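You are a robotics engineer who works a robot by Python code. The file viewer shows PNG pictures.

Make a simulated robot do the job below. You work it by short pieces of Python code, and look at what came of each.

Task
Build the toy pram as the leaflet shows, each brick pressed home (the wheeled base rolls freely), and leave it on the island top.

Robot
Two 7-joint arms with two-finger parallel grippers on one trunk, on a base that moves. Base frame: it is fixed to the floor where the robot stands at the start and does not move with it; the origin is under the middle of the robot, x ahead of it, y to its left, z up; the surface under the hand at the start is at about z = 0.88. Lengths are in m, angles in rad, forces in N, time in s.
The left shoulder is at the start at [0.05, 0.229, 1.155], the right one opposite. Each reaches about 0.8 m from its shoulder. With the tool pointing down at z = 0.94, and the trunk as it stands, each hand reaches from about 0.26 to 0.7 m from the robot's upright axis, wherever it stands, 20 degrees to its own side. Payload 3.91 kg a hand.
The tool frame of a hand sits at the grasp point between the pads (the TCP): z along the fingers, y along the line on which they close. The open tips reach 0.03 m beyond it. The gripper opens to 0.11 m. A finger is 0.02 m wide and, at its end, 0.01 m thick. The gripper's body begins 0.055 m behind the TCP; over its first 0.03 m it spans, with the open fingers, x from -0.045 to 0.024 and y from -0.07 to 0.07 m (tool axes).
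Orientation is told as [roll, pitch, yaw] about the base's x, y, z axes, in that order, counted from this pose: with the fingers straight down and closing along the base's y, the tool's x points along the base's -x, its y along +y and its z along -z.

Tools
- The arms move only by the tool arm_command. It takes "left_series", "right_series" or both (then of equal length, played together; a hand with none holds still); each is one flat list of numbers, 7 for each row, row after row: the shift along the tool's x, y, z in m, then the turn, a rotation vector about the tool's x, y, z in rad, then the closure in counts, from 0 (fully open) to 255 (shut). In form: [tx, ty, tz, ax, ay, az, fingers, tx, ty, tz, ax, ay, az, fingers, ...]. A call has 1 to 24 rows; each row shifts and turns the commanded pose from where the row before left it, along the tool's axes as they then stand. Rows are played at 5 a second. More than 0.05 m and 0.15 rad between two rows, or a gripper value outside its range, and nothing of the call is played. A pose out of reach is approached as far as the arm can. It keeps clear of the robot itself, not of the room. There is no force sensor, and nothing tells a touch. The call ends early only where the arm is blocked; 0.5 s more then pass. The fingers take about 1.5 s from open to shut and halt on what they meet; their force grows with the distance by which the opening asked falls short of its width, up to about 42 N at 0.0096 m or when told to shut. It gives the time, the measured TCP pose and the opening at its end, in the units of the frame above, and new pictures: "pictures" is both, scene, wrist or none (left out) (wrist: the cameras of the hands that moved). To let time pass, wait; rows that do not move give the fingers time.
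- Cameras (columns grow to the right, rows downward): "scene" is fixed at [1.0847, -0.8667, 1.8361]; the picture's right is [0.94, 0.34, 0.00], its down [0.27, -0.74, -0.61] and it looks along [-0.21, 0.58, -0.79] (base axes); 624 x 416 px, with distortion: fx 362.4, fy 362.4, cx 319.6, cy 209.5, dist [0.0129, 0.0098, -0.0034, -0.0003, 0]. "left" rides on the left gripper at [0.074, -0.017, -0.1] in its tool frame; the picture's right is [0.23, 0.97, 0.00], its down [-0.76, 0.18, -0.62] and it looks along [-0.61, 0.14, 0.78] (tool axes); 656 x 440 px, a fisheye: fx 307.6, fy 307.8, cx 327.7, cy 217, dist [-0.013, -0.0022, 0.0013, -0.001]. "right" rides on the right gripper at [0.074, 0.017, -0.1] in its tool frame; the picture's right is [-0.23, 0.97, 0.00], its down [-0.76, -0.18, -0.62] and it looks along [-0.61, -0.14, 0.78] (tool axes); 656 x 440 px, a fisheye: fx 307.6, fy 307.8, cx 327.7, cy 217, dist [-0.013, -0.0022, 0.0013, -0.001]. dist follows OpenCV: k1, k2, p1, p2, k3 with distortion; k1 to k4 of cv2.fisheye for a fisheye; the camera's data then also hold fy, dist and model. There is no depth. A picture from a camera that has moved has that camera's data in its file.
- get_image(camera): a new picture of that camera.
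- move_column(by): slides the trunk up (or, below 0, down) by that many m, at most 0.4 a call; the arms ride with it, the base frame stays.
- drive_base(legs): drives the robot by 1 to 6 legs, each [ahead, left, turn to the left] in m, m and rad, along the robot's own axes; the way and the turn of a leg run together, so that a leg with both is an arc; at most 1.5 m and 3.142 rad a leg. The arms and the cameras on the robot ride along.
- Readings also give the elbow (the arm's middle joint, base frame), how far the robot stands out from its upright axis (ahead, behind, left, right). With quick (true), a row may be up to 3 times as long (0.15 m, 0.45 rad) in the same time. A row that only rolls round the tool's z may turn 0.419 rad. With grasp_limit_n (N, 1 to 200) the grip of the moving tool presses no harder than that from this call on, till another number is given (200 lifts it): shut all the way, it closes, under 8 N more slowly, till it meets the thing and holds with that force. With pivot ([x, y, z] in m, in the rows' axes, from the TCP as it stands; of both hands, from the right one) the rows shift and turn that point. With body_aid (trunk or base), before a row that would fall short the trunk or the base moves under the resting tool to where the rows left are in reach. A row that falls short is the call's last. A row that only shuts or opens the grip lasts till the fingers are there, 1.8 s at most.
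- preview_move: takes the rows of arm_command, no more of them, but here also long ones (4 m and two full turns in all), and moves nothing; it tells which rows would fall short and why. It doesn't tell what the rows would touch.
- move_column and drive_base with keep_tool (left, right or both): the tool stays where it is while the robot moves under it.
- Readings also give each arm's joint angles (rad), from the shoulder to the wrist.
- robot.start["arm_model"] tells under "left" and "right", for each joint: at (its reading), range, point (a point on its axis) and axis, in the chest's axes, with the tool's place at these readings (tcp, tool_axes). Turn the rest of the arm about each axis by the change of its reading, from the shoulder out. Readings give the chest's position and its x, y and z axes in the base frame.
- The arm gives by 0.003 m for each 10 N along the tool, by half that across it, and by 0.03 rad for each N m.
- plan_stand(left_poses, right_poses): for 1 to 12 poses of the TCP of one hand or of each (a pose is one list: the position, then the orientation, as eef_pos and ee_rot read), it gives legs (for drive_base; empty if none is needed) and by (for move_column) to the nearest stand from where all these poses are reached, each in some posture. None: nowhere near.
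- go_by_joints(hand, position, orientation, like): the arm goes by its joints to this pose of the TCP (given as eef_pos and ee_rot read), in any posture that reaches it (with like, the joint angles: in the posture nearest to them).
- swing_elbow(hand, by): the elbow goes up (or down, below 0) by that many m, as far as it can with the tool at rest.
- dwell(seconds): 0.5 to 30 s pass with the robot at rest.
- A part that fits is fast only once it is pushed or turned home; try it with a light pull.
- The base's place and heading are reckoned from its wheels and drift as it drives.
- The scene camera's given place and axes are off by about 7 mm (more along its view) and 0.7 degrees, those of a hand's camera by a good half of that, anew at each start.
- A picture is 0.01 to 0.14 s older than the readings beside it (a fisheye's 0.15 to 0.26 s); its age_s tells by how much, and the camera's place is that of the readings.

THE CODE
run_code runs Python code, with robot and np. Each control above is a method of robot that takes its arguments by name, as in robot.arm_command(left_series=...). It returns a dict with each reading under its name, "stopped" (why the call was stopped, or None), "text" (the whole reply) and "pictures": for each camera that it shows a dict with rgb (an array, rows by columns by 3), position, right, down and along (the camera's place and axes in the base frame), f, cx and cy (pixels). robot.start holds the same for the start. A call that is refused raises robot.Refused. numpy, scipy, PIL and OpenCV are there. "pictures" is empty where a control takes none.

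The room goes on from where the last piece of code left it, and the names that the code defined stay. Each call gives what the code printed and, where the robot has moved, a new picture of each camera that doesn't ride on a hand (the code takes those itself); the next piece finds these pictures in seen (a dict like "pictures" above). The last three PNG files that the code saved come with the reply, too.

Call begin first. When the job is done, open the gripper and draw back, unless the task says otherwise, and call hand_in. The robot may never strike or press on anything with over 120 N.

Request:
begin()

```text
The code runs in /workdir/runs/start0.
time: 0.0
left_eef_pos: [0.5034, 0.2357, 1.1763]
left_ee_rot: [0.0, 0.001, 0.0]
left_opening: 0.1097
left_joint angles: [1.883, 0.668, -1.368, 1.356, -1.4, 2.004, -2.391]
left_elbow: [0.2904, 0.4066, 1.2358]
right_eef_pos: [0.3816, -0.1658, 1.1751]
right_ee_rot: [-0.001, 0.0, 0.001]
right_opening: 0.1098
right_joint angles: [1.852, 0.712, -1.215, 1.857, -1.18, 2.011, -1.869]
right_elbow: [0.2857, -0.4174, 1.2309]
trunk travel left (down, up): [-0.375, 0.128]
robot x, y, heading: [0.0041, -0.0009, 0.002]
stands out: [0.552, 0.295, 0.474, 0.485]
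chest position: [-0.0003, -0.0011, 1.1551]
chest axes: [[1.0, 0.0, 0.0], [0.0, 1.0, 0.0], [0.0, 0.0, 1.0]]
at 0 s; pictures: scene
```

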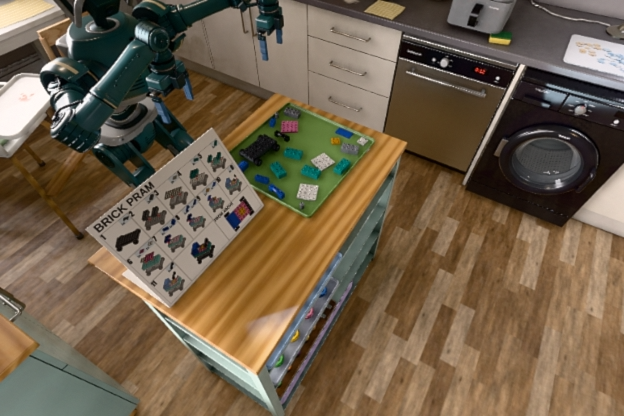

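```python
from PIL import Image
import cv2, json
print(robot.start.keys())
print(robot.start['arm_model'])
for c in ['scene','left','right']:
    r=robot.get_image(camera=c)
    p=r['pictures'][c]
    print({k:v for k,v in p.items() if k!='rgb'})
    im=Image.fromarray(p['rgb']); im=im.resize((im.width*2,im.height*2),Image.LANCZOS); im.save(f'{c}.png')
```

```text
dict_keys(['stopped', 'text', 'time', 'left_eef_pos', 'left_ee_rot', 'left_opening', 'left_joint angles', 'left_elbow', 'right_eef_pos', 'right_ee_rot', 'right_opening', 'right_joint angles', 'right_elbow', 'trunk travel left (down, up)', 'robot x, y, heading', 'stands out', 'chest position', 'chest axes', 'pictures', 'arm_model'])
{'left': {'at': [1.88251, 0.66846, -1.36851, 1.35525, -1.39923, 2.00434, -2.39075], 'range': [[-1.15192, 2.96706], [-0.40143, 2.56563], [-2.56563, 2.56563], [0.03491, 2.51327], [-2.86234, 2.86234], [-2.00713, 2.00713], [-3.00197, 3.00197]], 'point': [[0.05, 0.1646, 0.0], [0.05, 0.229, 0.0], [0.1195, 0.2866, 0.0224], [0.2919, 0.4058, 0.0822], [0.368, 0.3618, 0.1256], [0.5035, 0.2356, 0.2113], [0.5035, 0.2356, 0.1563]], 'axis': [[0.0, -1.0, 0.0], [-0.3067, 0.0, 0.9518], [-0.747, -0.6198, -0.2407], [0.419, -0.1577, -0.8942], [-0.664, 0.6185, -0.4202], [0.6817, 0.7316, -0.0006], [0.0003, 0.0005, 1.0]], 'slides': [False, False, False, False, False, False, False], 'tcp': [0.5034, 0.2355, 0.0213], 'tool_axes': [[-1.0, -0.0007, 0.0003], [-0.0007, 1.0, -0.0005], [-0.0003, -0.0005, -1.0]]}, 'right': {'at': [1.85249, 0.71192, -1.21475, 1.85686, -1.18019, 2.00992, -1.86907], 'range': [[-1.15192, 2.96706], [-0.40143, 2.56563], [-2.56563, 2.56563], [0.03491, 2.51327], [-2.86234, 2.86234], [-2.00713, 2.00713], [-3.00197, 3.00197]], 'point': [[0.05, -0.1646, 0.0], [0.05, -0.229, 0.0], [0.1176, -0.2898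, 0.0196], [0.2853, -0.4173, 0.0754], [0.3275, -0.3428, 0.1231], [0.3818, -0.1663, 0.2098], [0.3818, -0.1663, 0.1548]], 'axis': [[0.0, -1.0, 0.0], [0.278, 0.0, -0.9606], [0.7273, -0.6533, 0.2105], [-0.4794, -0.264, 0.837], [0.2661, 0.8651, 0.4252], [-0.9558, 0.294, 0.0001], [-0.0001, 0.0001, -1.0]], 'slides': [False, False, False, False, False, False, False], 'tcp': [0.3818, -0.1663, 0.0198], 'tool_axes': [[-1.0, 0.0, 0.0001], [0.0, 1.0, 0.0001], [-0.0001, 0.0001, -1.0]]}}
{'position': array([ 1.0847, -0.8667,  1.8361]), 'right': array([0.9388, 0.3445, 0.    ]), 'down': array([ 0.2718, -0.7407, -0.6144]), 'along': array([-0.2117,  0.5768, -0.789 ]), 'f': 362.4, 'cx': 319.6, 'cy': 209.5, 'fy': 362.4, 'dist': array([ 0.0129,  0.0098, -0.0034, -0.0003,  0.    ]), 'model': 'radial', 'age_s': 0.083}
{'position': array([0.429 , 0.2201, 1.2768]), 'right': array([-2.275e-01,  9.738e-01, -3.000e-04]), 'down': array([0.7619, 0.1781, 0.6227]), 'along': array([ 0.6065,  0.1414, -0.7824]), 'f': 307.6, 'cx': 327.7, 'cy': 217.0, 'fy': 307.8, 'dist': array([-0.013 , -0.0022,  0.0013, -0.001 ]), 'model': 'fisheye', 'age_s': 0.182}
{'position': array([ 0.3101, -0.1494,  1.2736]), 'right': array([ 2.268e-01,  9.739e-01, -2.000e-04]), 'down': array([ 0.7616, -0.1772,  0.6234]), 'along': array([ 0.6071, -0.1416, -0.7819]), 'f': 307.6, 'cx': 327.7, 'cy': 217.0, 'fy': 307.8, 'dist': array([-0.013 , -0.0022,  0.0013, -0.001 ]), 'model': 'fisheye', 'age_s': 0.252}
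at 0 s; pictures: scene.png, left.png, right.png
```

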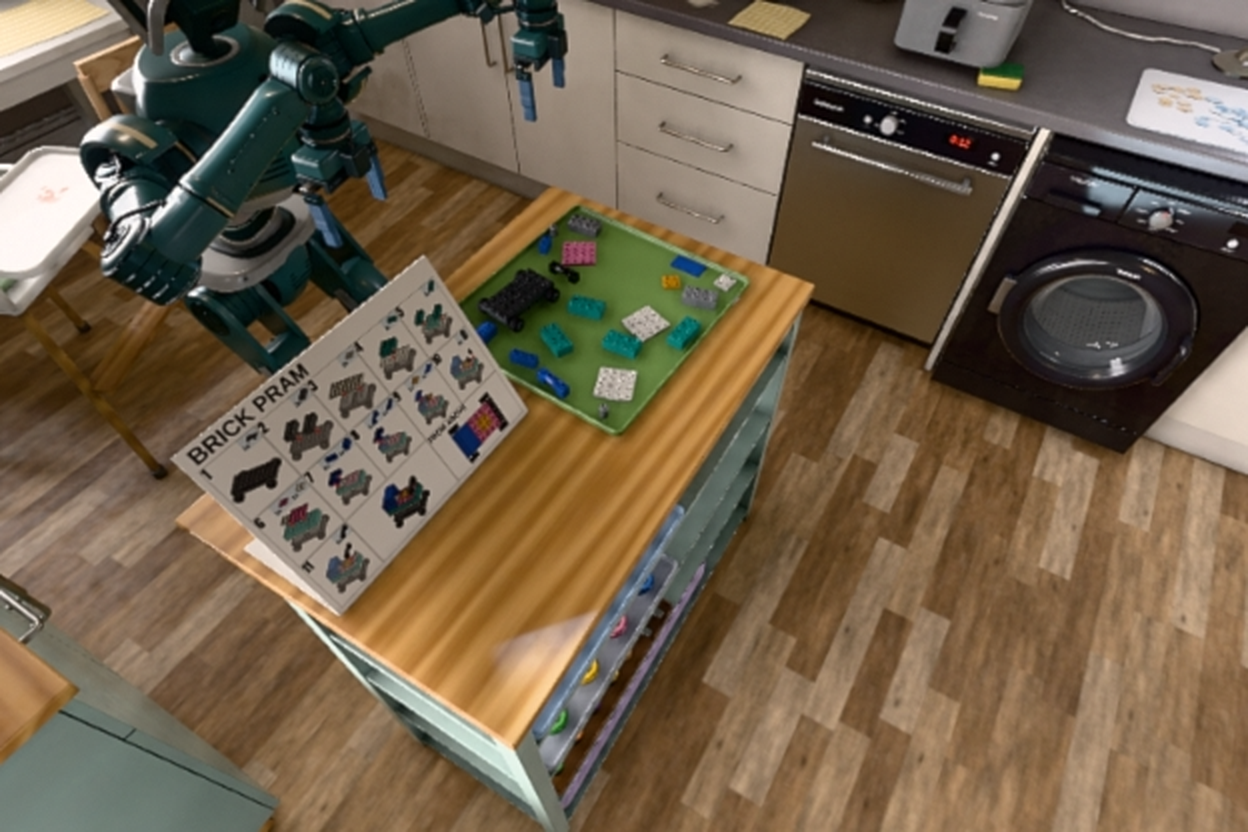

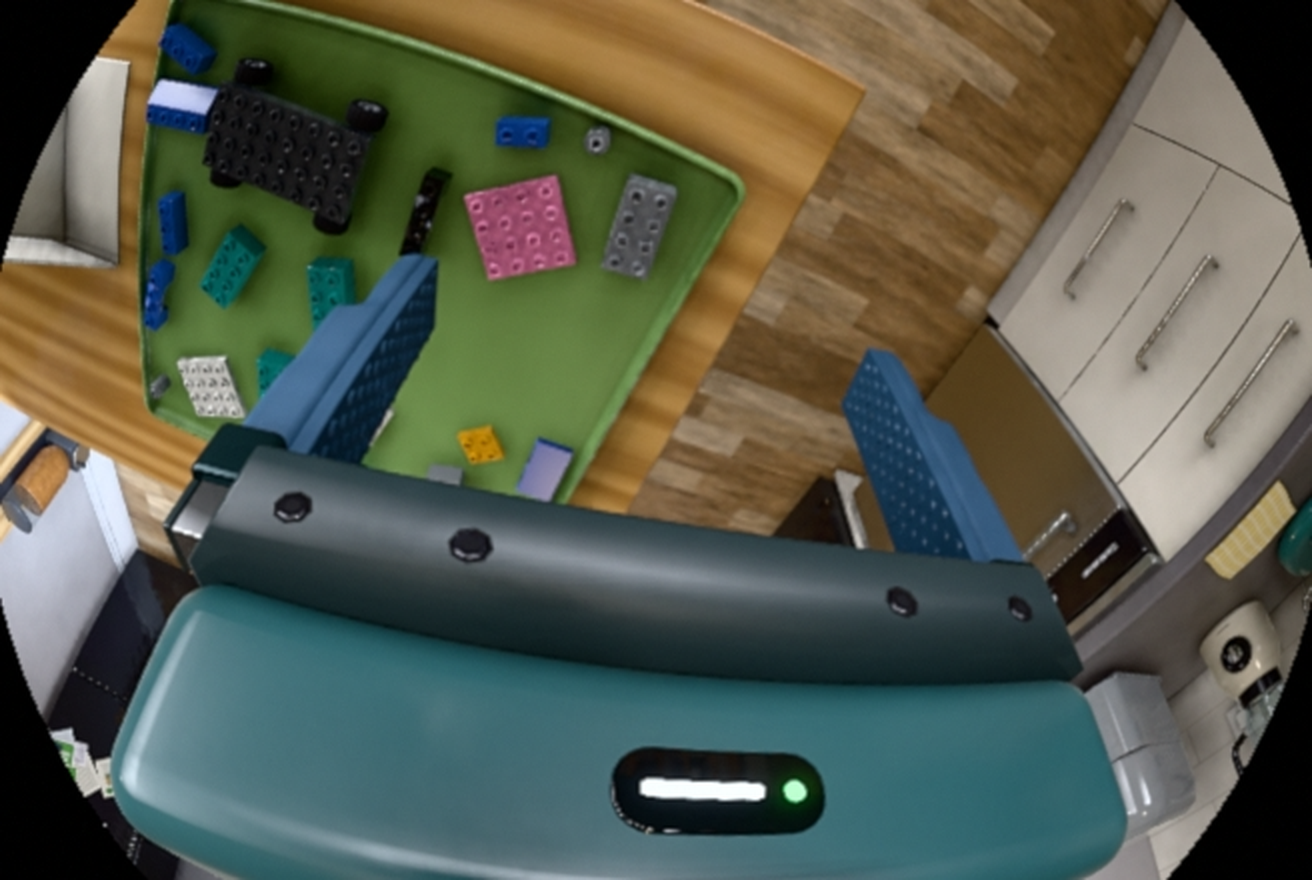

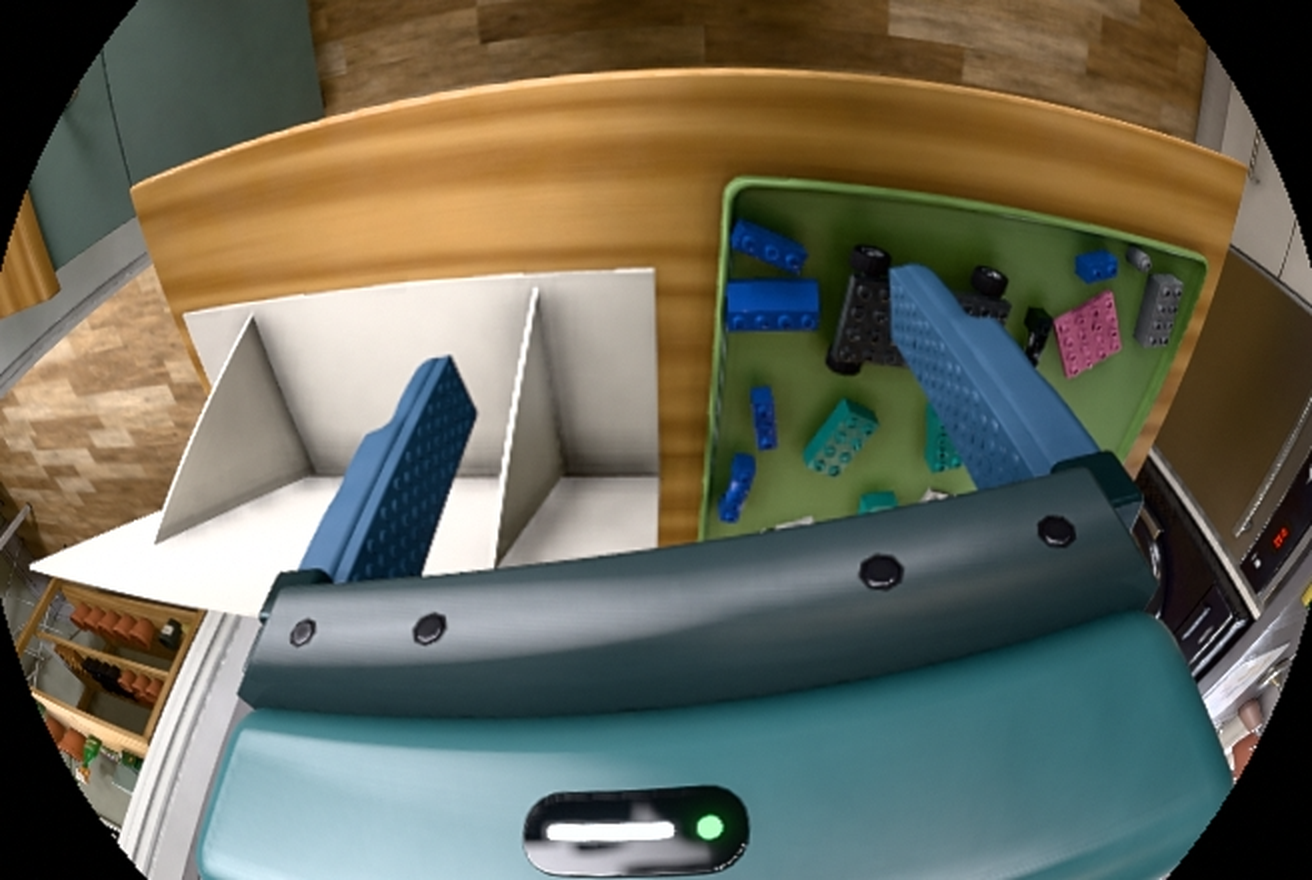

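```python
from scipy.spatial.transform import Rotation as Rot
import time
R0=np.array([[-1,0,0],[0,1,0],[0,0,-1.]])
def rpy2R(rpy): return Rot.from_euler('xyz',rpy).as_matrix()@R0
def R2rpy(R): return Rot.from_matrix(R@R0.T).as_euler('xyz')
def camK(p): return np.array([[p['f'],0,p['cx']],[0,p.get('fy',p['f']),p['cy']],[0,0,1.]])
def camR(p): return np.array([p['right'],p['down'],p['along']]).T
def rays(p,uv):
    uv=np.array(uv,float).reshape(-1,1,2)
    if p['model']=='fisheye':
        xd=(uv[:,0,0]-p['cx'])/p['f']; yd=(uv[:,0,1]-p['cy'])/p['fy']
        td=np.hypot(xd,yd); t=td.copy(); k=p['dist']
        for _ in range(10):
            t=td/(1+k[0]*t**2+k[1]*t**4+k[2]*t**6+k[3]*t**8)
        s=np.sin(t)/np.maximum(td,1e-9)
        d=np.c_[xd*s,yd*s,np.cos(t)]
    else:
        n=cv2.undistortPoints(uv,camK(p),np.array(p['dist'])).reshape(-1,2)
        d=np.c_[n,np.ones(len(n))]; d/=np.linalg.norm(d,axis=1)[:,None]
    return d@camR(p).T
def onz(p,uv,z):
    d=rays(p,uv); o=np.array(p['position'])
    return o+d*((z-o[2])/d[:,2])[:,None]
def proj(p,X):
    X=np.array(X,float).reshape(-1,3)
    c=(X-p['position'])@camR(p)
    if p['model']=='fisheye':
        r=np.hypot(c[:,0],c[:,1]); t=np.arctan2(r,c[:,2]); k=p['dist']
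        td=t*(1+k[0]*t**2+k[1]*t**4+k[2]*t**6+k[3]*t**8)
        s=td/np.maximum(r,1e-12)
        return np.c_[c[:,0]*s*p['f']+p['cx'],c[:,1]*s*p['fy']+p['cy']]
    return cv2.projectPoints(c.reshape(-1,1,3),np.zeros(3),np.zeros(3),camK(p),np.array(p['dist']))[0].reshape(-1,2)
def tri(obs):
    A=np.zeros((3,3));b=np.zeros(3)
    for p,uv in obs:
        d=rays(p,[uv])[0]; M=np.eye(3)-np.outer(d,d); A+=M; b+=M@p['position']
    X=np.linalg.solve(A,b)
    return X,[np.round(proj(p,X)[0]-uv,1) for p,uv in obs]
def pic(c): return robot.get_image(camera=c)['pictures'][c]
def save(p,name,s=2,box=None):
    a=p['rgb'] if isinstance(p,dict) else p
    im=Image.fromarray(a)
    if box: im=im.crop(box)
    im=im.resize((int(im.width*s),int(im.height*s)),Image.BICUBIC); im.save(name+'.png')
np.set_printoptions(precision=4,suppress=True,linewidth=160)
S0=pic('scene');L0=pic('left');Rr0=pic('right')
print('island',onz(S0,np.array([[178,522],[513,745],[813,286],[553,187]])/2,0.88))
print('tray',onz(S0,np.array([[578,206],[749,279],[617,434]])/2,0.89))
print('leaflet bottom',onz(S0,np.array([[341,614],[527,410]])/2,0.88))
print(tri([(S0,(86,229.5)),(Rr0,(15.5,284))]))
save(S0,'a',5,(75,120,275,315))
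```

```text
island [[ 0.2489 -0.5903  0.88  ]
 [ 0.8581 -0.7022  0.88  ]
 [ 1.0328  0.256   0.88  ]
 [ 0.4249  0.3771  0.88  ]]
tray [[ 0.5098  0.3206  0.89  ]
 [ 0.9125  0.2216  0.89  ]
 [ 0.8076 -0.2166  0.89  ]]
leaflet bottom [[ 0.5599 -0.6304  0.88  ]
 [ 0.6439 -0.215   0.88  ]]
(array([ 0.4242, -0.602 ,  1.1458]), [array([3. , 0.7]), array([-3.6, -0.4])])
at 0 s; pictures: a.png
```

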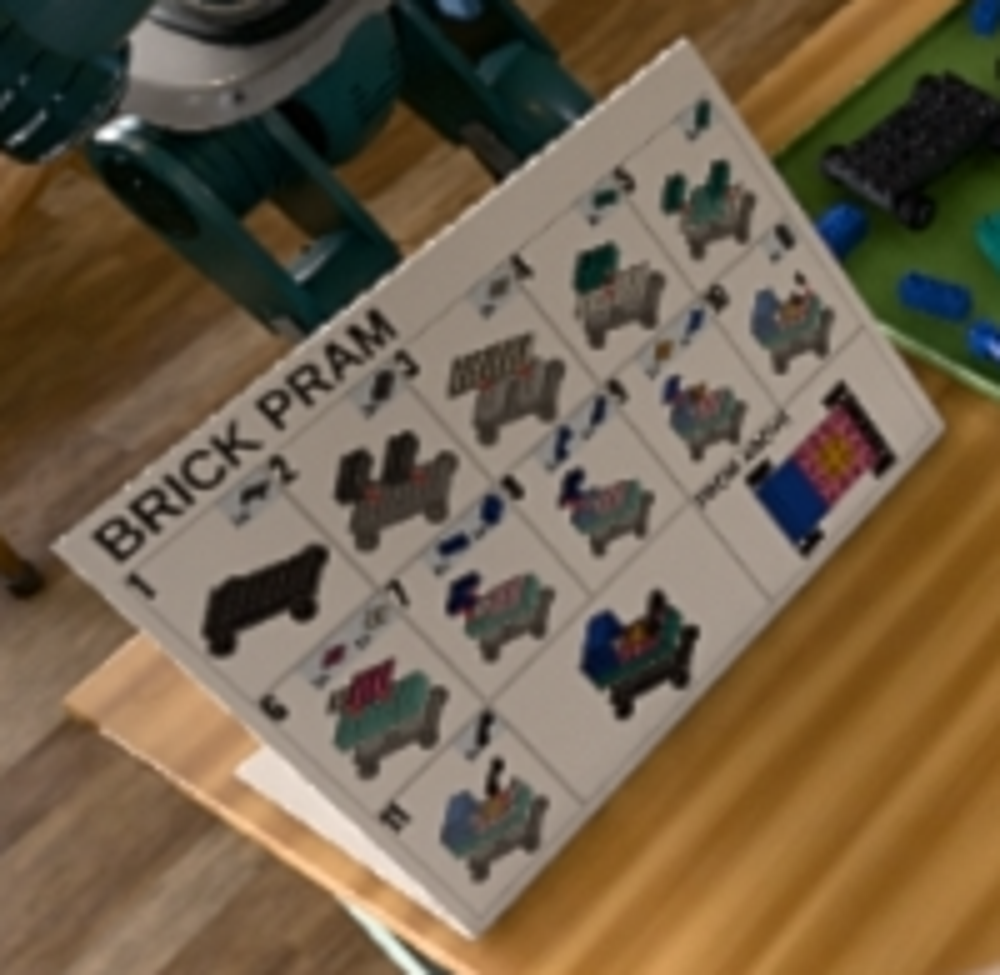

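```python
AM=robot.start['arm_model']
st=dict(robot.start)
def upd(r):
    for k,v in r.items():
        if k not in('pictures',): st[k]=v
    return r
def pose(h): return np.array(st[h+'_eef_pos']),rpy2R(st[h+'_ee_rot'])
def fk(h,q,all=False):
    m=AM[h]; T=np.eye(4); pts=[]
    for i in range(7):
        a=np.array(m['axis'][i]);a/=np.linalg.norm(a);p=np.array(m['point'][i])
        pts.append(T[:3,:3]@p+T[:3,3])
        Ri=Rot.from_rotvec(a*(q[i]-m['at'][i])).as_matrix()
        Ti=np.eye(4);Ti[:3,:3]=Ri;Ti[:3,3]=p-Ri@p
        T=T@Ti
    C=np.array(st['chest axes']).T; c=np.array(st['chest position'])
    P=C@(T[:3,:3]@np.array(m['tcp'])+T[:3,3])+c; R=C@T[:3,:3]@np.array(m['tool_axes']).T
    if all: return P,R,np.array([C@p+c for p in pts])
    return P,R
from scipy.optimize import least_squares
def ik(h,P,R,q0=None,w=0.003):
    q0=np.array(st[h+'_joint angles'] if q0 is None else q0,float)
    rg=np.array(AM[h]['range'])
    def f(q):
        p,r=fk(h,q)
        return np.r_[p-P,0.3*Rot.from_matrix(r@R.T).as_rotvec(),w*(q-q0)]
    s=least_squares(f,np.clip(q0,rg[:,0]+.03,rg[:,1]-.03),bounds=(rg[:,0]+.02,rg[:,1]-.02))
    return s.x,np.linalg.norm(s.fun[:6])
grip={'left':0,'right':0}
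cmd={h:pose(h) for h in('left','right')}
def mkrows(P0,Ra,P1,Rb,g,step=0.04,astep=0.13,n=None):
    rv=Rot.from_matrix(Ra.T@Rb).as_rotvec()
    if n is None: n=max(1,int(np.ceil(max(np.linalg.norm(P1-P0)/step,np.linalg.norm(rv)/astep)-1e-9)))
    rows=[];Rc=Ra.copy()
    for i in range(n):
        rows.append(list(Rc.T@((P1-P0)/n))+list(rv/n)+[g]); Rc=Rc@Rot.from_rotvec(rv/n).as_matrix()
    return rows
def flat(rows): return [float(x) for r in rows for x in r]
for P,rpy in [([0.70,-0.35,1.2],[0,0,np.pi]),([0.70,-0.35,1.1],[0,0,np.pi]),([0.68,-0.45,1.1],[0,0,np.pi]),([0.68,-0.35,1.1],[0,0.3,np.pi]),([0.68,-0.35,1.1],[0,-0.3,np.pi])]:
    for q7 in(-2.8,0,2.8):
        q0=np.array(st['right_joint angles']);q0[6]=q7
        q,e=ik('right',np.array(P),rpy2R(rpy),q0); print(P,rpy,q,round(e,4))
print(robot.plan_stand(right_poses=[[0.70,-0.35,1.2,0,0,3.0],[0.68,-0.5,1.05,0,0,3.0]])['text'])
```

```text
[0.7, -0.35, 1.2] [0, 0, 3.141592653589793] [ 1.8534  0.3424 -2.5456  0.0549 -2.8423 -1.8604 -2.982 ] 0.3103
[0.7, -0.35, 1.2] [0, 0, 3.141592653589793] [ 1.9269  0.2366 -1.5575  0.1329 -1.6324  1.7915 -0.1133] 0.0773
[0.7, -0.35, 1.2] [0, 0, 3.141592653589793] [ 1.9272  0.2372 -1.5613  0.1343 -1.6285  1.7913 -0.1123] 0.0773
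[0.7, -0.35, 1.1] [0, 0, 3.141592653589793] [ 2.9471 -0.3814 -2.5456  2.4933 -2.4067  0.3768 -2.982 ] 0.4956
[0.7, -0.35, 1.1] [0, 0, 3.141592653589793] [ 1.7794  0.2443 -1.5666  0.1337 -1.605   1.6831 -0.1141] 0.0539
[0.7, -0.35, 1.1] [0, 0, 3.141592653589793] [ 1.7794  0.2452 -1.5677  0.1356 -1.6039  1.6831 -0.1128] 0.0539
[0.68, -0.45, 1.1] [0, 0, 3.141592653589793] [ 2.9471 -0.3814 -2.5456  2.4933 -2.3401  0.3896 -2.982 ] 0.5428
[0.68, -0.45, 1.1] [0, 0, 3.141592653589793] [ 1.7867  0.3942 -1.5759  0.1335 -1.6295  1.6737 -0.2677] 0.0592
[0.68, -0.45, 1.1] [0, 0, 3.141592653589793] [ 1.7869  0.395  -1.58    0.1351 -1.6255  1.6735 -0.2665] 0.0592
[0.68, -0.35, 1.1] [0, 0.3, 3.141592653589793] [ 2.9471 -0.3814 -2.5456  2.4933 -2.3474  0.5459 -2.982 ] 0.4452
[0.68, -0.35, 1.1] [0, 0.3, 3.141592653589793] [ 1.7723  0.4569 -1.5119  0.5206 -1.6282  1.5014  0.0631] 0.0002
[0.68, -0.35, 1.1] [0, 0.3, 3.141592653589793] [ 1.7759  0.4594 -1.5266  0.5255 -1.6156  1.4976  0.0662] 0.0005
[0.68, -0.35, 1.1] [0, -0.3, 3.141592653589793] [ 1.7633  0.1028  1.4908  0.134   1.5357  1.9165 -0.2638] 0.0839
[0.68, -0.35, 1.1] [0, -0.3, 3.141592653589793] [ 1.7686  0.2342 -1.5701  0.1328 -1.6381  1.9233 -0.1199] 0.0839
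[0.68, -0.35, 1.1] [0, -0.3, 3.141592653589793] [ 1.7693  0.2347 -1.5803  0.134  -1.6277  1.9226 -0.1189] 0.0839
legs: [[0.15, -0.075, 0.0], [0.0, 0.0, 0.262]]
by: 0.1
at 0 s; pictures: scene
```

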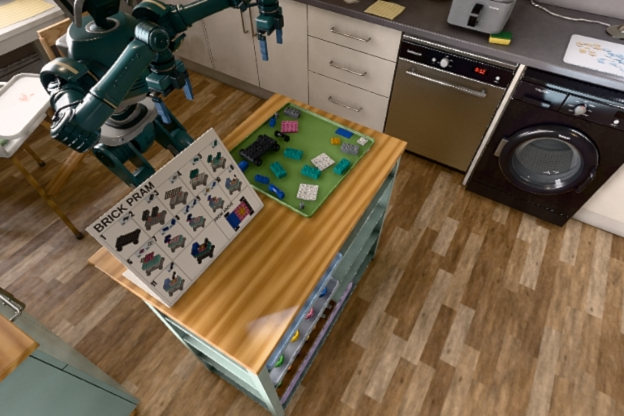

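```python
print('cabinet toe',onz(S0,np.array([[545,200],[400,145],[930,370],[1125,450],[1248,470]])/2,0.0))
print('other counter',onz(S0,np.array([[76,690],[0,630],[0,762]])/2,0.9),onz(S0,np.array([[277,810],[60,640]])/2,0.0))
print('highchair',onz(S0,np.array([[160,473],[85,330]])/2,0.0))
print('island legs',onz(S0,np.array([[748,512],[420,740]])/2,0.0))
print('view corners',onz(S0,np.array([[1247,831],[800,831],[1247,500]])/2,0.0))
pts={'grey1':(585,224),'pink':(579,252),'b12':(546,242),'g11':(553,230),'handle':(564,271),'base':(518,295),'teal1':(586,306),'teal2':(556,339),'teal3':(622,343),'teal4':(684,332),'w1':(645,322),'w2':(615,384),'g11b':(603,409),'b13':(523,358),'bcurve':(552,382),'orange':(671,281),'tile':(688,266),'grey2':(699,296),'w22':(724,282)}
for k,v in pts.items():
    X=onz(S0,[np.array(v)/2],0.895)[0]; print(k,X, 'from near edge',round(X[:2]@[0.984,-0.179]-0.351,3),'along',round(X[:2]@[0.179,0.984],3))
save(S0,'a',6,(220,90,390,230))
```

```text
cabinet toe [[-0.1763  1.4273  0.    ]
 [-0.9569  1.5697  0.    ]
 [ 1.4428  1.0094  0.    ]
 [ 2.0415  0.8739  0.    ]
 [ 2.3777  0.9172  0.    ]]
other counter [[ 0.3201 -0.8325  0.9   ]
 [ 0.1671 -0.8051  0.9   ]
 [ 0.3047 -0.9255  0.9   ]] [[ 0.2129 -0.8546 -0.    ]
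 [-0.5526 -0.7157 -0.    ]]
highchair [[-0.6896 -0.2186  0.    ]
 [-1.3608  0.1724  0.    ]]
island legs [[ 1.009   0.2616 -0.    ]
 [ 0.4366 -0.6165  0.    ]]
view corners [[ 2.2414 -0.1468  0.    ]
 [ 1.3279 -0.4924  0.    ]
 [ 2.3611  0.7992  0.    ]]
grey1 [0.5503 0.2632 0.895 ] from near edge 0.143 along 0.358
pink [0.5736 0.1767 0.895 ] from near edge 0.182 along 0.277
b12 [0.4988 0.1823 0.895 ] from near edge 0.107 along 0.269
g11 [0.4962 0.2223 0.895 ] from near edge 0.097 along 0.308
handle [0.5684 0.1141 0.895 ] from near edge 0.188 along 0.214
base [0.5143 0.0213 0.895 ] from near edge 0.151 along 0.113
teal1 [0.6466 0.0383 0.895 ] from near edge 0.278 along 0.153
teal2 [ 0.629  -0.0592  0.895 ] from near edge 0.279 along 0.054
teal3 [ 0.7439 -0.0275  0.895 ] from near edge 0.386 along 0.106
teal4 [0.8396 0.0369 0.895 ] from near edge 0.469 along 0.187
w1 [0.7645 0.0366 0.895 ] from near edge 0.395 along 0.173
w2 [ 0.7672 -0.1218  0.895 ] from near edge 0.426 along 0.017
g11b [ 0.7684 -0.1797  0.895 ] from near edge 0.437 along -0.039
b13 [ 0.5935 -0.1216  0.895 ] from near edge 0.255 along -0.013
bcurve [ 0.6644 -0.1548  0.895 ] from near edge 0.33 along -0.033
orange [0.7737 0.1588 0.895 ] from near edge 0.382 along 0.295
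tile [0.7911 0.2116 0.895 ] from near edge 0.39 along 0.35
grey2 [0.8369 0.1371 0.895 ] from near edge 0.448 along 0.285
w22 [0.8704 0.1911 0.895 ] from near edge 0.471 along 0.344
at 0 s; pictures: a.png
```

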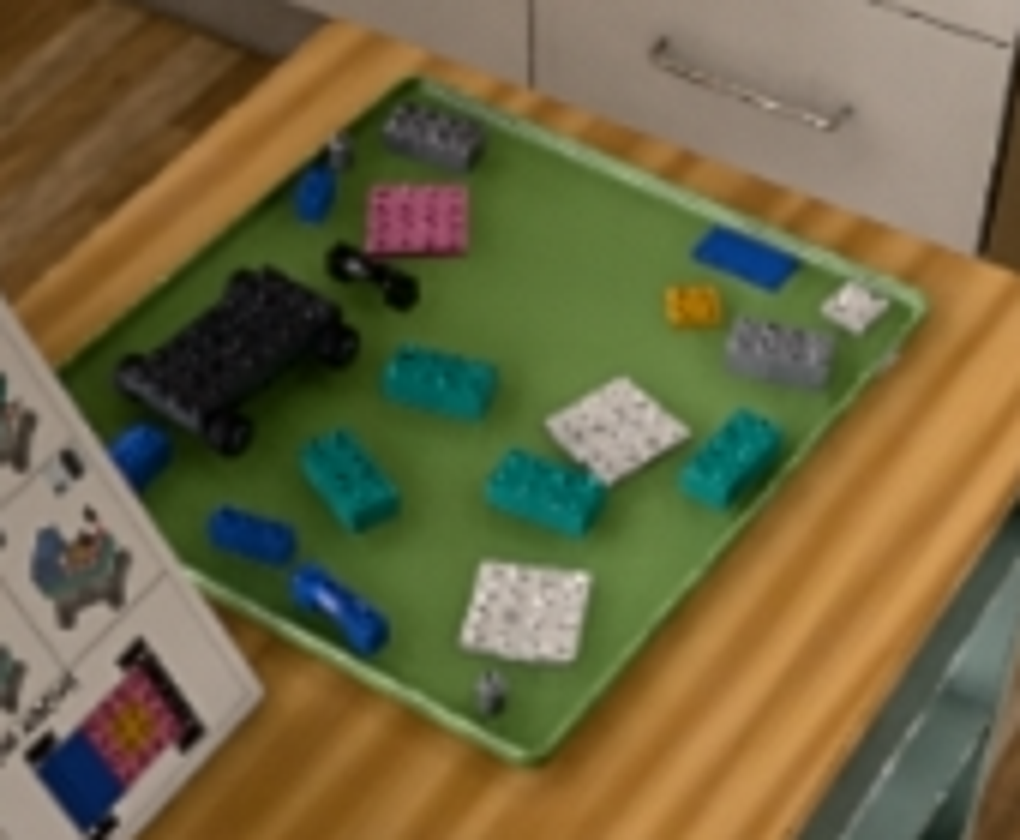

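```python
def sync(h): cmd[h]=pose(h)
def send(h,rows,**kw):
    r=None
    for i in range(0,len(rows),24):
        r=upd(robot.arm_command(**{h+'_series':flat(rows[i:i+24])},**kw))
        if r['stopped']: print('STOPPED',r['stopped']); break
    return r
def mv(h,P=None,R=None,g=None,step=0.04,astep=0.13,n=None,quiet=False,**kw):
    P0,Ra=cmd[h]
    P=P0.copy() if P is None else np.array(P,float)
    R=Ra.copy() if R is None else (rpy2R(R) if np.ndim(R)==1 else R)
    if g is not None: grip[h]=g
    r=send(h,mkrows(P0,Ra,P,R,grip[h],step,astep,n),**kw)
    cmd[h]=(P,R)
    p,rr=pose(h); e=p-P; er=Rot.from_matrix(rr@R.T).as_rotvec()
    if r['stopped']: sync(h); print(r['text'])
    if not quiet: print(h,'at',p,'err mm',np.round(e*1000,1),'rot err',np.round(er,3),'open',st[h+'_opening'])
    return r
def column(by):
    r=upd(robot.move_column(by=by))
    for h in cmd: sync(h)
    return r
r=column(0.12); print(r['text'])
mv('right',[0.5,-0.25,1.30],[0,0,-1.5])
r=mv('right',[0.60,-0.33,1.22],[0,0,-3.1]); print(r['text'])
p=pic('right'); save(p,'a')
```

```text
time: 2.0
left_eef_pos: [0.5046, 0.2362, 1.2953]
left_ee_rot: [0.0, 0.003, 0.002]
left_opening: 0.1097
left_joint angles: [1.883, 0.668, -1.37, 1.354, -1.398, 2.004, -2.391]
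left_elbow: [0.2909, 0.4035, 1.3577]
right_eef_pos: [0.3836, -0.1663, 1.2954]
right_ee_rot: [-0.001, 0.0, 0.001]
right_opening: 0.1098
right_joint angles: [1.852, 0.712, -1.213, 1.855, -1.18, 2.011, -1.869]
right_elbow: [0.2843, -0.4162, 1.351]
trunk travel left (down, up): [-0.495, 0.008]
robot x, y, heading: [0.0041, -0.0009, 0.002]
stands out: [0.552, 0.295, 0.474, 0.485]
chest position: [-0.0001, -0.0009, 1.2746]
chest axes: [[1.0, 0.0, -0.0003], [0.0, 1.0, 0.0], [0.0003, 0.0, 1.0]]
right at [ 0.499  -0.251   1.2983] err mm [-1.  -1.  -1.7] rot err [ 0.003  0.005 -0.004] open 0.1098
right at [ 0.5975 -0.3308  1.2205] err mm [-2.5 -0.8  0.5] rot err [-0.002 -0.    -0.003] open 0.1098
time: 8.1
left_eef_pos: [0.5051, 0.2368, 1.296]
left_ee_rot: [0.0, 0.001, 0.0]
left_opening: 0.1097
left_joint angles: [1.885, 0.667, -1.368, 1.351, -1.398, 2.007, -2.393]
left_elbow: [0.2918, 0.4059, 1.3564]
right_eef_pos: [0.5975, -0.3308, 1.2205]
right_ee_rot: [0.002, 0.0, -3.103]
right_opening: 0.1098
right_joint angles: [1.977, 0.564, -1.979, 0.84, -1.197, 1.667, 0.187]
right_elbow: [0.3051, -0.3796, 1.3742]
right joints allow a turn about the tool's z of: [2.793, -3.142]
trunk travel left (down, up): [-0.495, 0.008]
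robot x, y, heading: [0.0041, -0.0009, 0.002]
stands out: [0.699, 0.295, 0.473, 0.446]
chest position: [-0.0001, -0.0007, 1.2739]
chest axes: [[1.0, 0.0, 0.0001], [0.0, 1.0, -0.0002], [-0.0001, 0.0002, 1.0]]
at 8 s; pictures: scene, a.png
```

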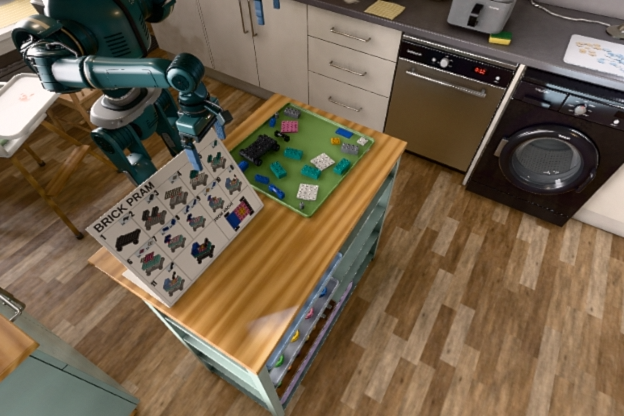

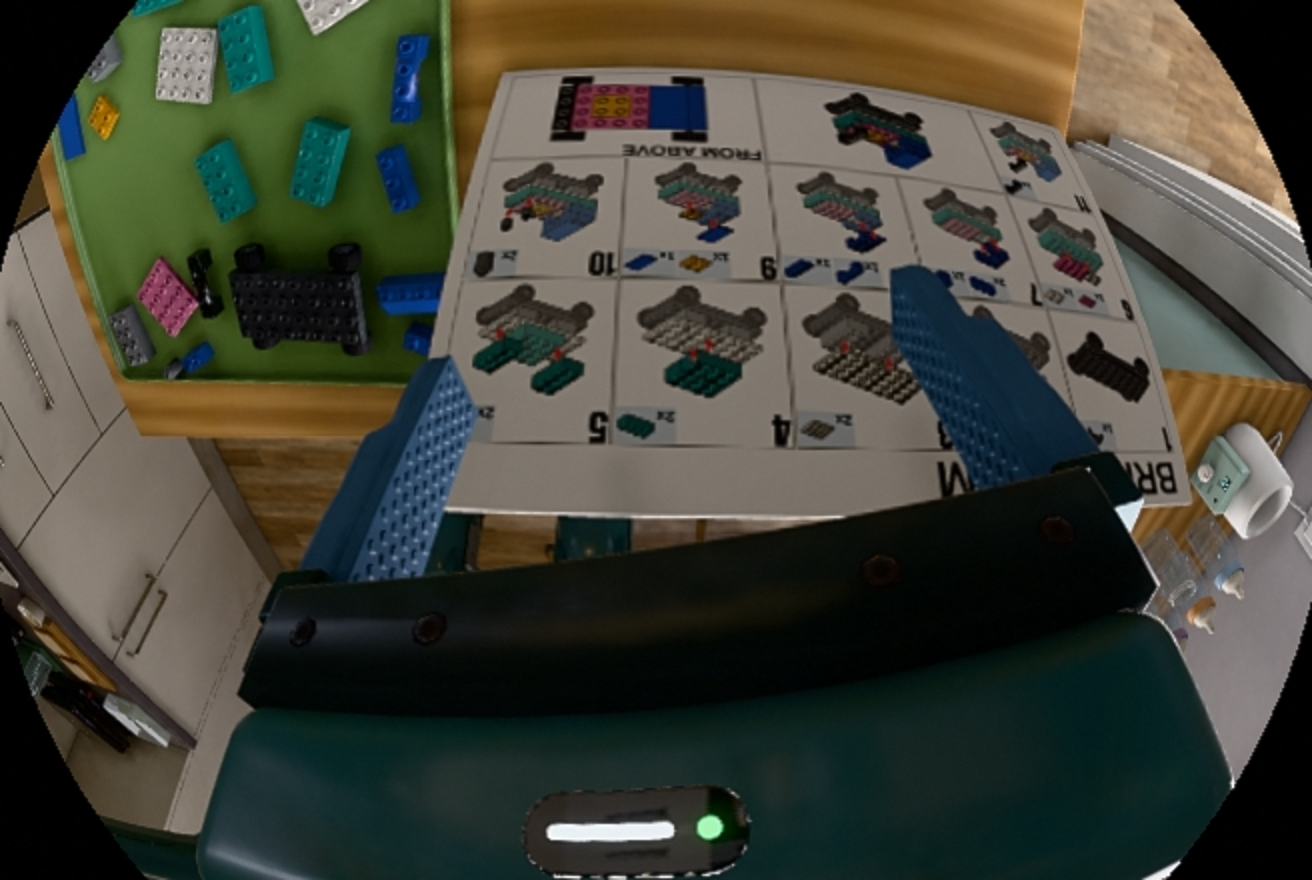

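```python
V=[p]
print(onz(p,np.array([[503,72],[1061,131]])/2,0.883))
print(tri([(p,(503/2,72/2)),(S0,(527/2,410/2))]))
print(tri([(p,(1061/2,131/2)),(S0,(341/2,614/2))]))
print(tri([(p,(1191/2,505/2)),(Rr0,(15.5,284))]))
print(tri([(p,(1191/2,505/2)),(S0,(86,229.5))]))
print(tri([(p,(1191/2,505/2)),(S0,(86,229.5)),(Rr0,(15.5,284))]))
# pink plate
print(tri([(p,(168/2,297/2)),(L0,(520/2,227/2)),(Rr0,(1089/2,334/2))]))
print(tri([(p,(320/2,158/2)),(L0,(232/2,268/2)),(Rr0,(840/2,445/2))]))
```

```text
[[ 0.6631 -0.2367  0.883 ]
 [ 0.5716 -0.6546  0.883 ]]
(array([ 0.6644, -0.2466,  0.9255]), [array([-0.5, -0.2]), array([-0.2,  0.1])])
(array([ 0.5765, -0.6372,  0.9081]), [array([0.2, 0.6]), array([0.4, 0.1])])
(array([ 0.4296, -0.6101,  1.1442]), [array([-2.2, -3.1]), array([-2.3,  1.7])])
(array([ 0.4289, -0.6075,  1.1534]), [array([-0. ,  3.3]), array([1.3, 1.2])])
(array([ 0.4275, -0.6064,  1.1478]), [array([-3.4,  0.9]), array([2.4, 2.1]), array([-3.7,  2.5])])
(array([0.5866, 0.163 , 0.8823]), [array([-0.7,  2.2]), array([0.6, 3.7]), array([-2.8, -1.8])])
(array([ 0.6474, -0.0758,  0.8895]), [array([-2.2,  1.4]), array([-0.2,  3. ]), array([-2.8, -2.8])])
at 8 s; pictures: none, as the robot has not moved
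```

```python
LB=np.array([0.574,-0.645,0.90]); LU=np.array([0.09,0.405,0]);LU/=np.linalg.norm(LU)
LV=np.array([0.428,-0.607,1.148])-LB; LV-=LU*(LV@LU); LV/=np.linalg.norm(LV); LN=np.cross(LU,LV); print(LN)
def tipclear(P,R):
    pts=[P+R@np.array([x,y,z]) for x,y,z in [(0.01,0.065,0.03),(-0.01,0.065,0.03),(0.01,-0.065,0.03),(-0.01,-0.065,0.03),(-0.05,0.08,-0.055),(-0.05,-0.08,-0.055)]]
    return min((q-LB)@LN for q in pts),min(q[2] for q in pts)
def rect(p,u0,u1,v0,v1,res=0.00035):
    u,v=np.meshgrid(np.arange(u0,u1,res),np.arange(v1,v0,-res))
    X=LB+u.reshape(-1,1)*LU+v.reshape(-1,1)*LV
    uv=proj(p,X).astype(np.float32)
    return cv2.remap(p['rgb'],uv[:,0].reshape(u.shape),uv[:,1].reshape(u.shape),cv2.INTER_CUBIC)
for P in [[0.62,-0.29,1.12],[0.61,-0.37,1.11],[0.59,-0.45,1.11],[0.55,-0.53,1.13]]:
    R=rpy2R([0,0,-3.14]); print(P,tipclear(np.array(P),R),ik('right',np.array(P),R))
for P in [[0.62,-0.29,1.12],[0.605,-0.38,1.11]]:
    mv('right',P,[0,0,-3.14]); V.append(pic('right'))
save(V[1],'a');save(V[2],'b')
```

```text
[ 0.8341 -0.1854  0.5195]
[0.62, -0.29, 1.12] (np.float64(0.050791755946526004), np.float64(1.09)) (array([ 1.7977,  0.4819, -1.9924,  0.829 , -1.2093,  1.4816,  0.2865]), np.float64(8.659508073035845e-06))
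[0.61, -0.37, 1.11] (np.float64(0.052084824074881395), np.float64(1.08)) (array([ 1.7842,  0.6053, -2.0086,  0.794 , -1.224 ,  1.4753,  0.1318]), np.float64(9.196431503898947e-06))
[0.59, -0.45, 1.11] (np.float64(0.0502311772781638), np.float64(1.08)) (array([ 1.7852,  0.7185, -2.0211,  0.7321, -1.2336,  1.49  , -0.0382]), np.float64(2.0710781866914914e-05))
[0.55, -0.53, 1.13] (np.float64(0.04208410063130013), np.float64(1.0999999999999999)) (array([ 1.8463,  0.8637, -2.0419,  0.718 , -1.2591,  1.538 , -0.1945]), np.float64(2.658576711081067e-05))
right at [ 0.6229 -0.2901  1.1213] err mm [ 2.9 -0.1  1.3] rot err [0.002 0.001 0.001] open 0.1098
right at [ 0.6049 -0.3814  1.11  ] err mm [-0.1 -1.4  0. ] rot err [0.002 0.002 0.002] open 0.1098
at 10 s; pictures: scene, a.png, b.png
```

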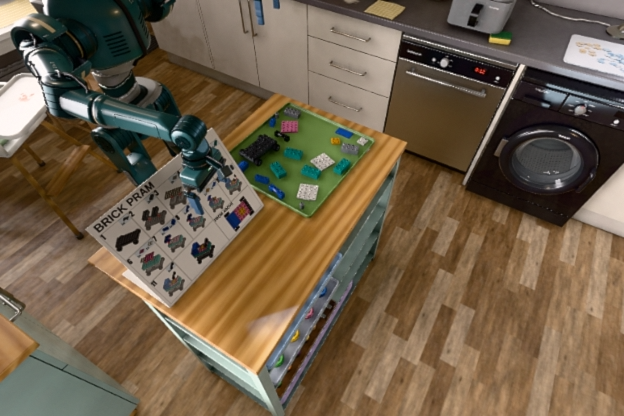

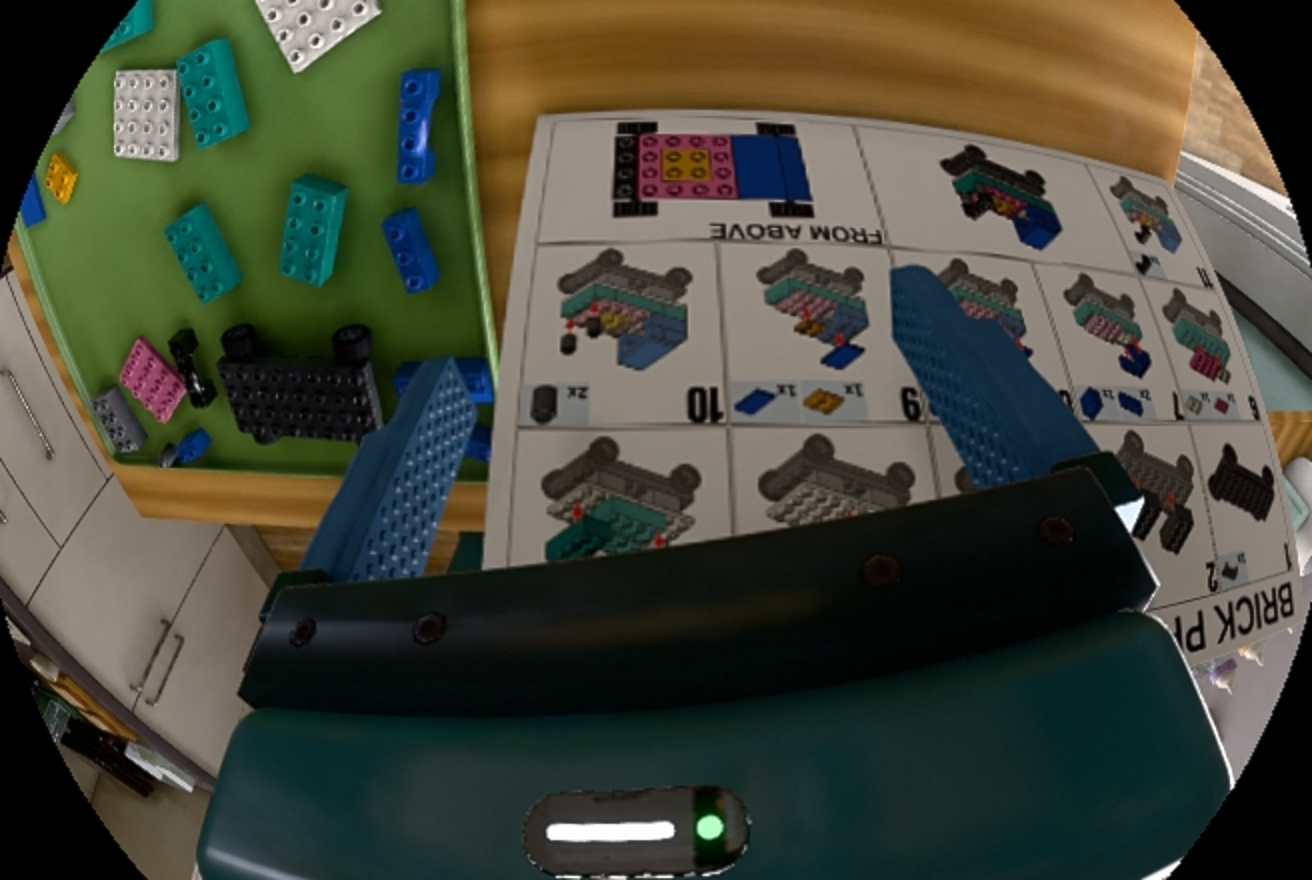

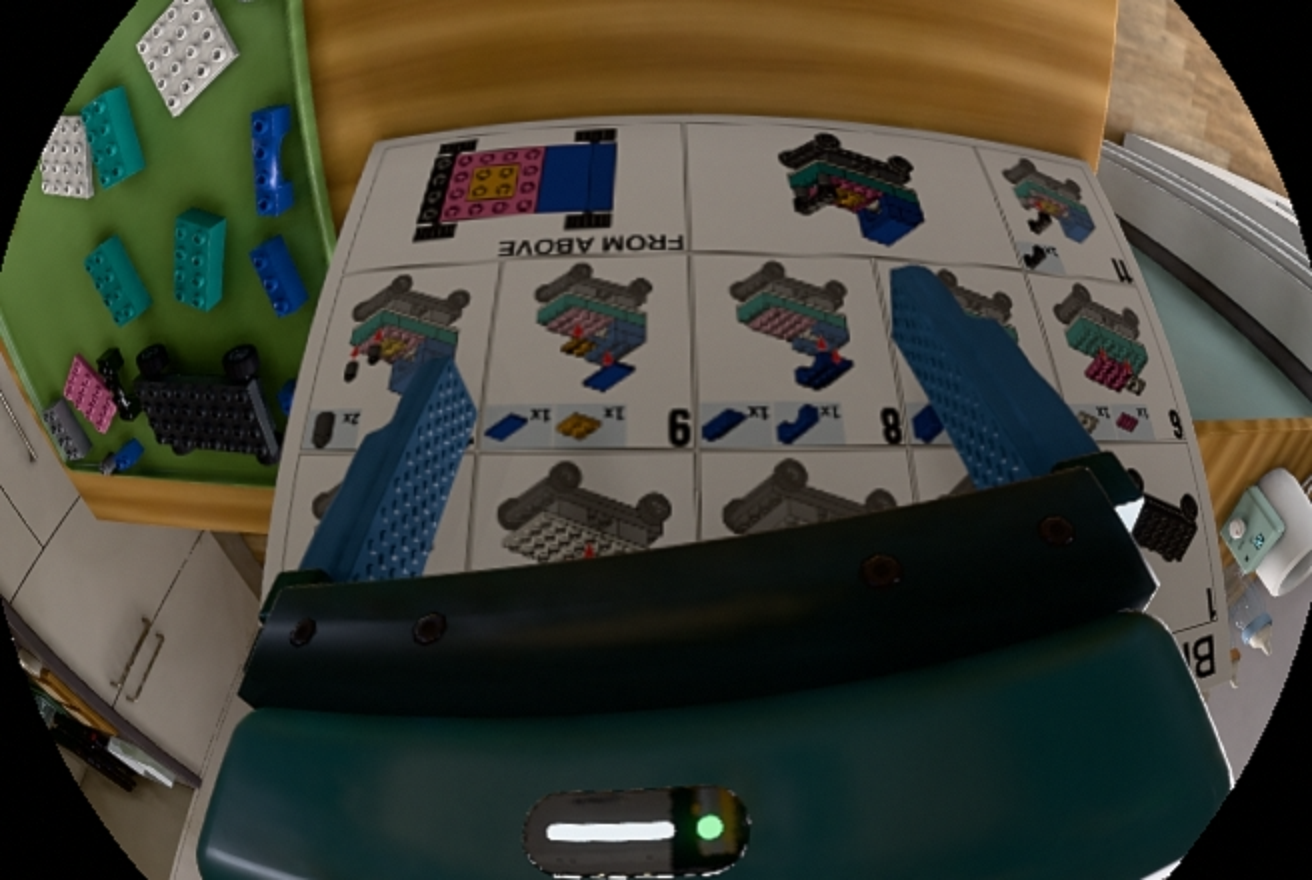

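```python
def T2(*a): return tri([(p,np.array(uv)/2) for p,uv in a])
A=T2((V[0],(503,72)),(V[1],(538,114)),(V[2],(375,141)));print(A)
B=T2((V[0],(1061,131)),(V[1],(1172,183)),(V[2],(1093,167)));print(B)
C=T2((V[0],(618,280)),(V[1],(728,427)),(V[2],(476,453)));print(C)
D=T2((V[0],(783,284)),(V[1],(927,424)),(V[2],(698,452)));print(D)
E=T2((V[0],(1191,505)),(V[2],(1231,683)));print(E)
Pts=np.array([A[0],B[0],C[0],D[0],E[0]]);c=Pts.mean(0);n=np.linalg.svd(Pts-c)[2][2];n*=np.sign(n[0]);print(n,(Pts-c)@n)
LN=n;LB=B[0]-n*((B[0]-c)@n);LU=A[0]-B[0];LU-=n*(LU@n);W=np.linalg.norm(LU);LU/=W;LV=np.cross(LN,LU);print(W,(E[0]-LB)@LV,(C[0]-LB)@LV)
def bright(a,g=0.6,k=1.25): return (np.clip((a/255.*k),0,1)**g*255).astype(np.uint8)
save(bright(rect(V[1],0.24,0.43,0,0.19,0.00018)),'a',1)
save(bright(rect(V[2],0.10,0.35,0,0.19,0.00018)),'b',1)
```

```text
(array([ 0.6626, -0.2366,  0.8833]), [array([-0. ,  0.4]), array([0.2, 0.1]), array([-0.2, -0.6])])
(array([ 0.571 , -0.6548,  0.8812]), [array([-0.5,  0.1]), array([0., 0.]), array([ 0.5, -0.2])])
(array([ 0.5538, -0.3035,  1.041 ]), [array([ 0.2, -0.5]), array([-0.6,  0. ]), array([0.4, 0.7])])
(array([ 0.5364, -0.3834,  1.0404]), [array([-0.8, -0.1]), array([0.3, 0.1]), array([0.8, 0. ])])
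(array([ 0.4215, -0.6198,  1.1437]), [array([ 0.4, -0.1]), array([-0.5,  0.1])])
[ 0.843  -0.1878  0.5041] [-0.0002  0.0001  0.0001  0.0002 -0.0002]
0.4281788761705351 0.30416316022330164 0.18292357996820655
at 10 s; pictures: a.png, b.png
```

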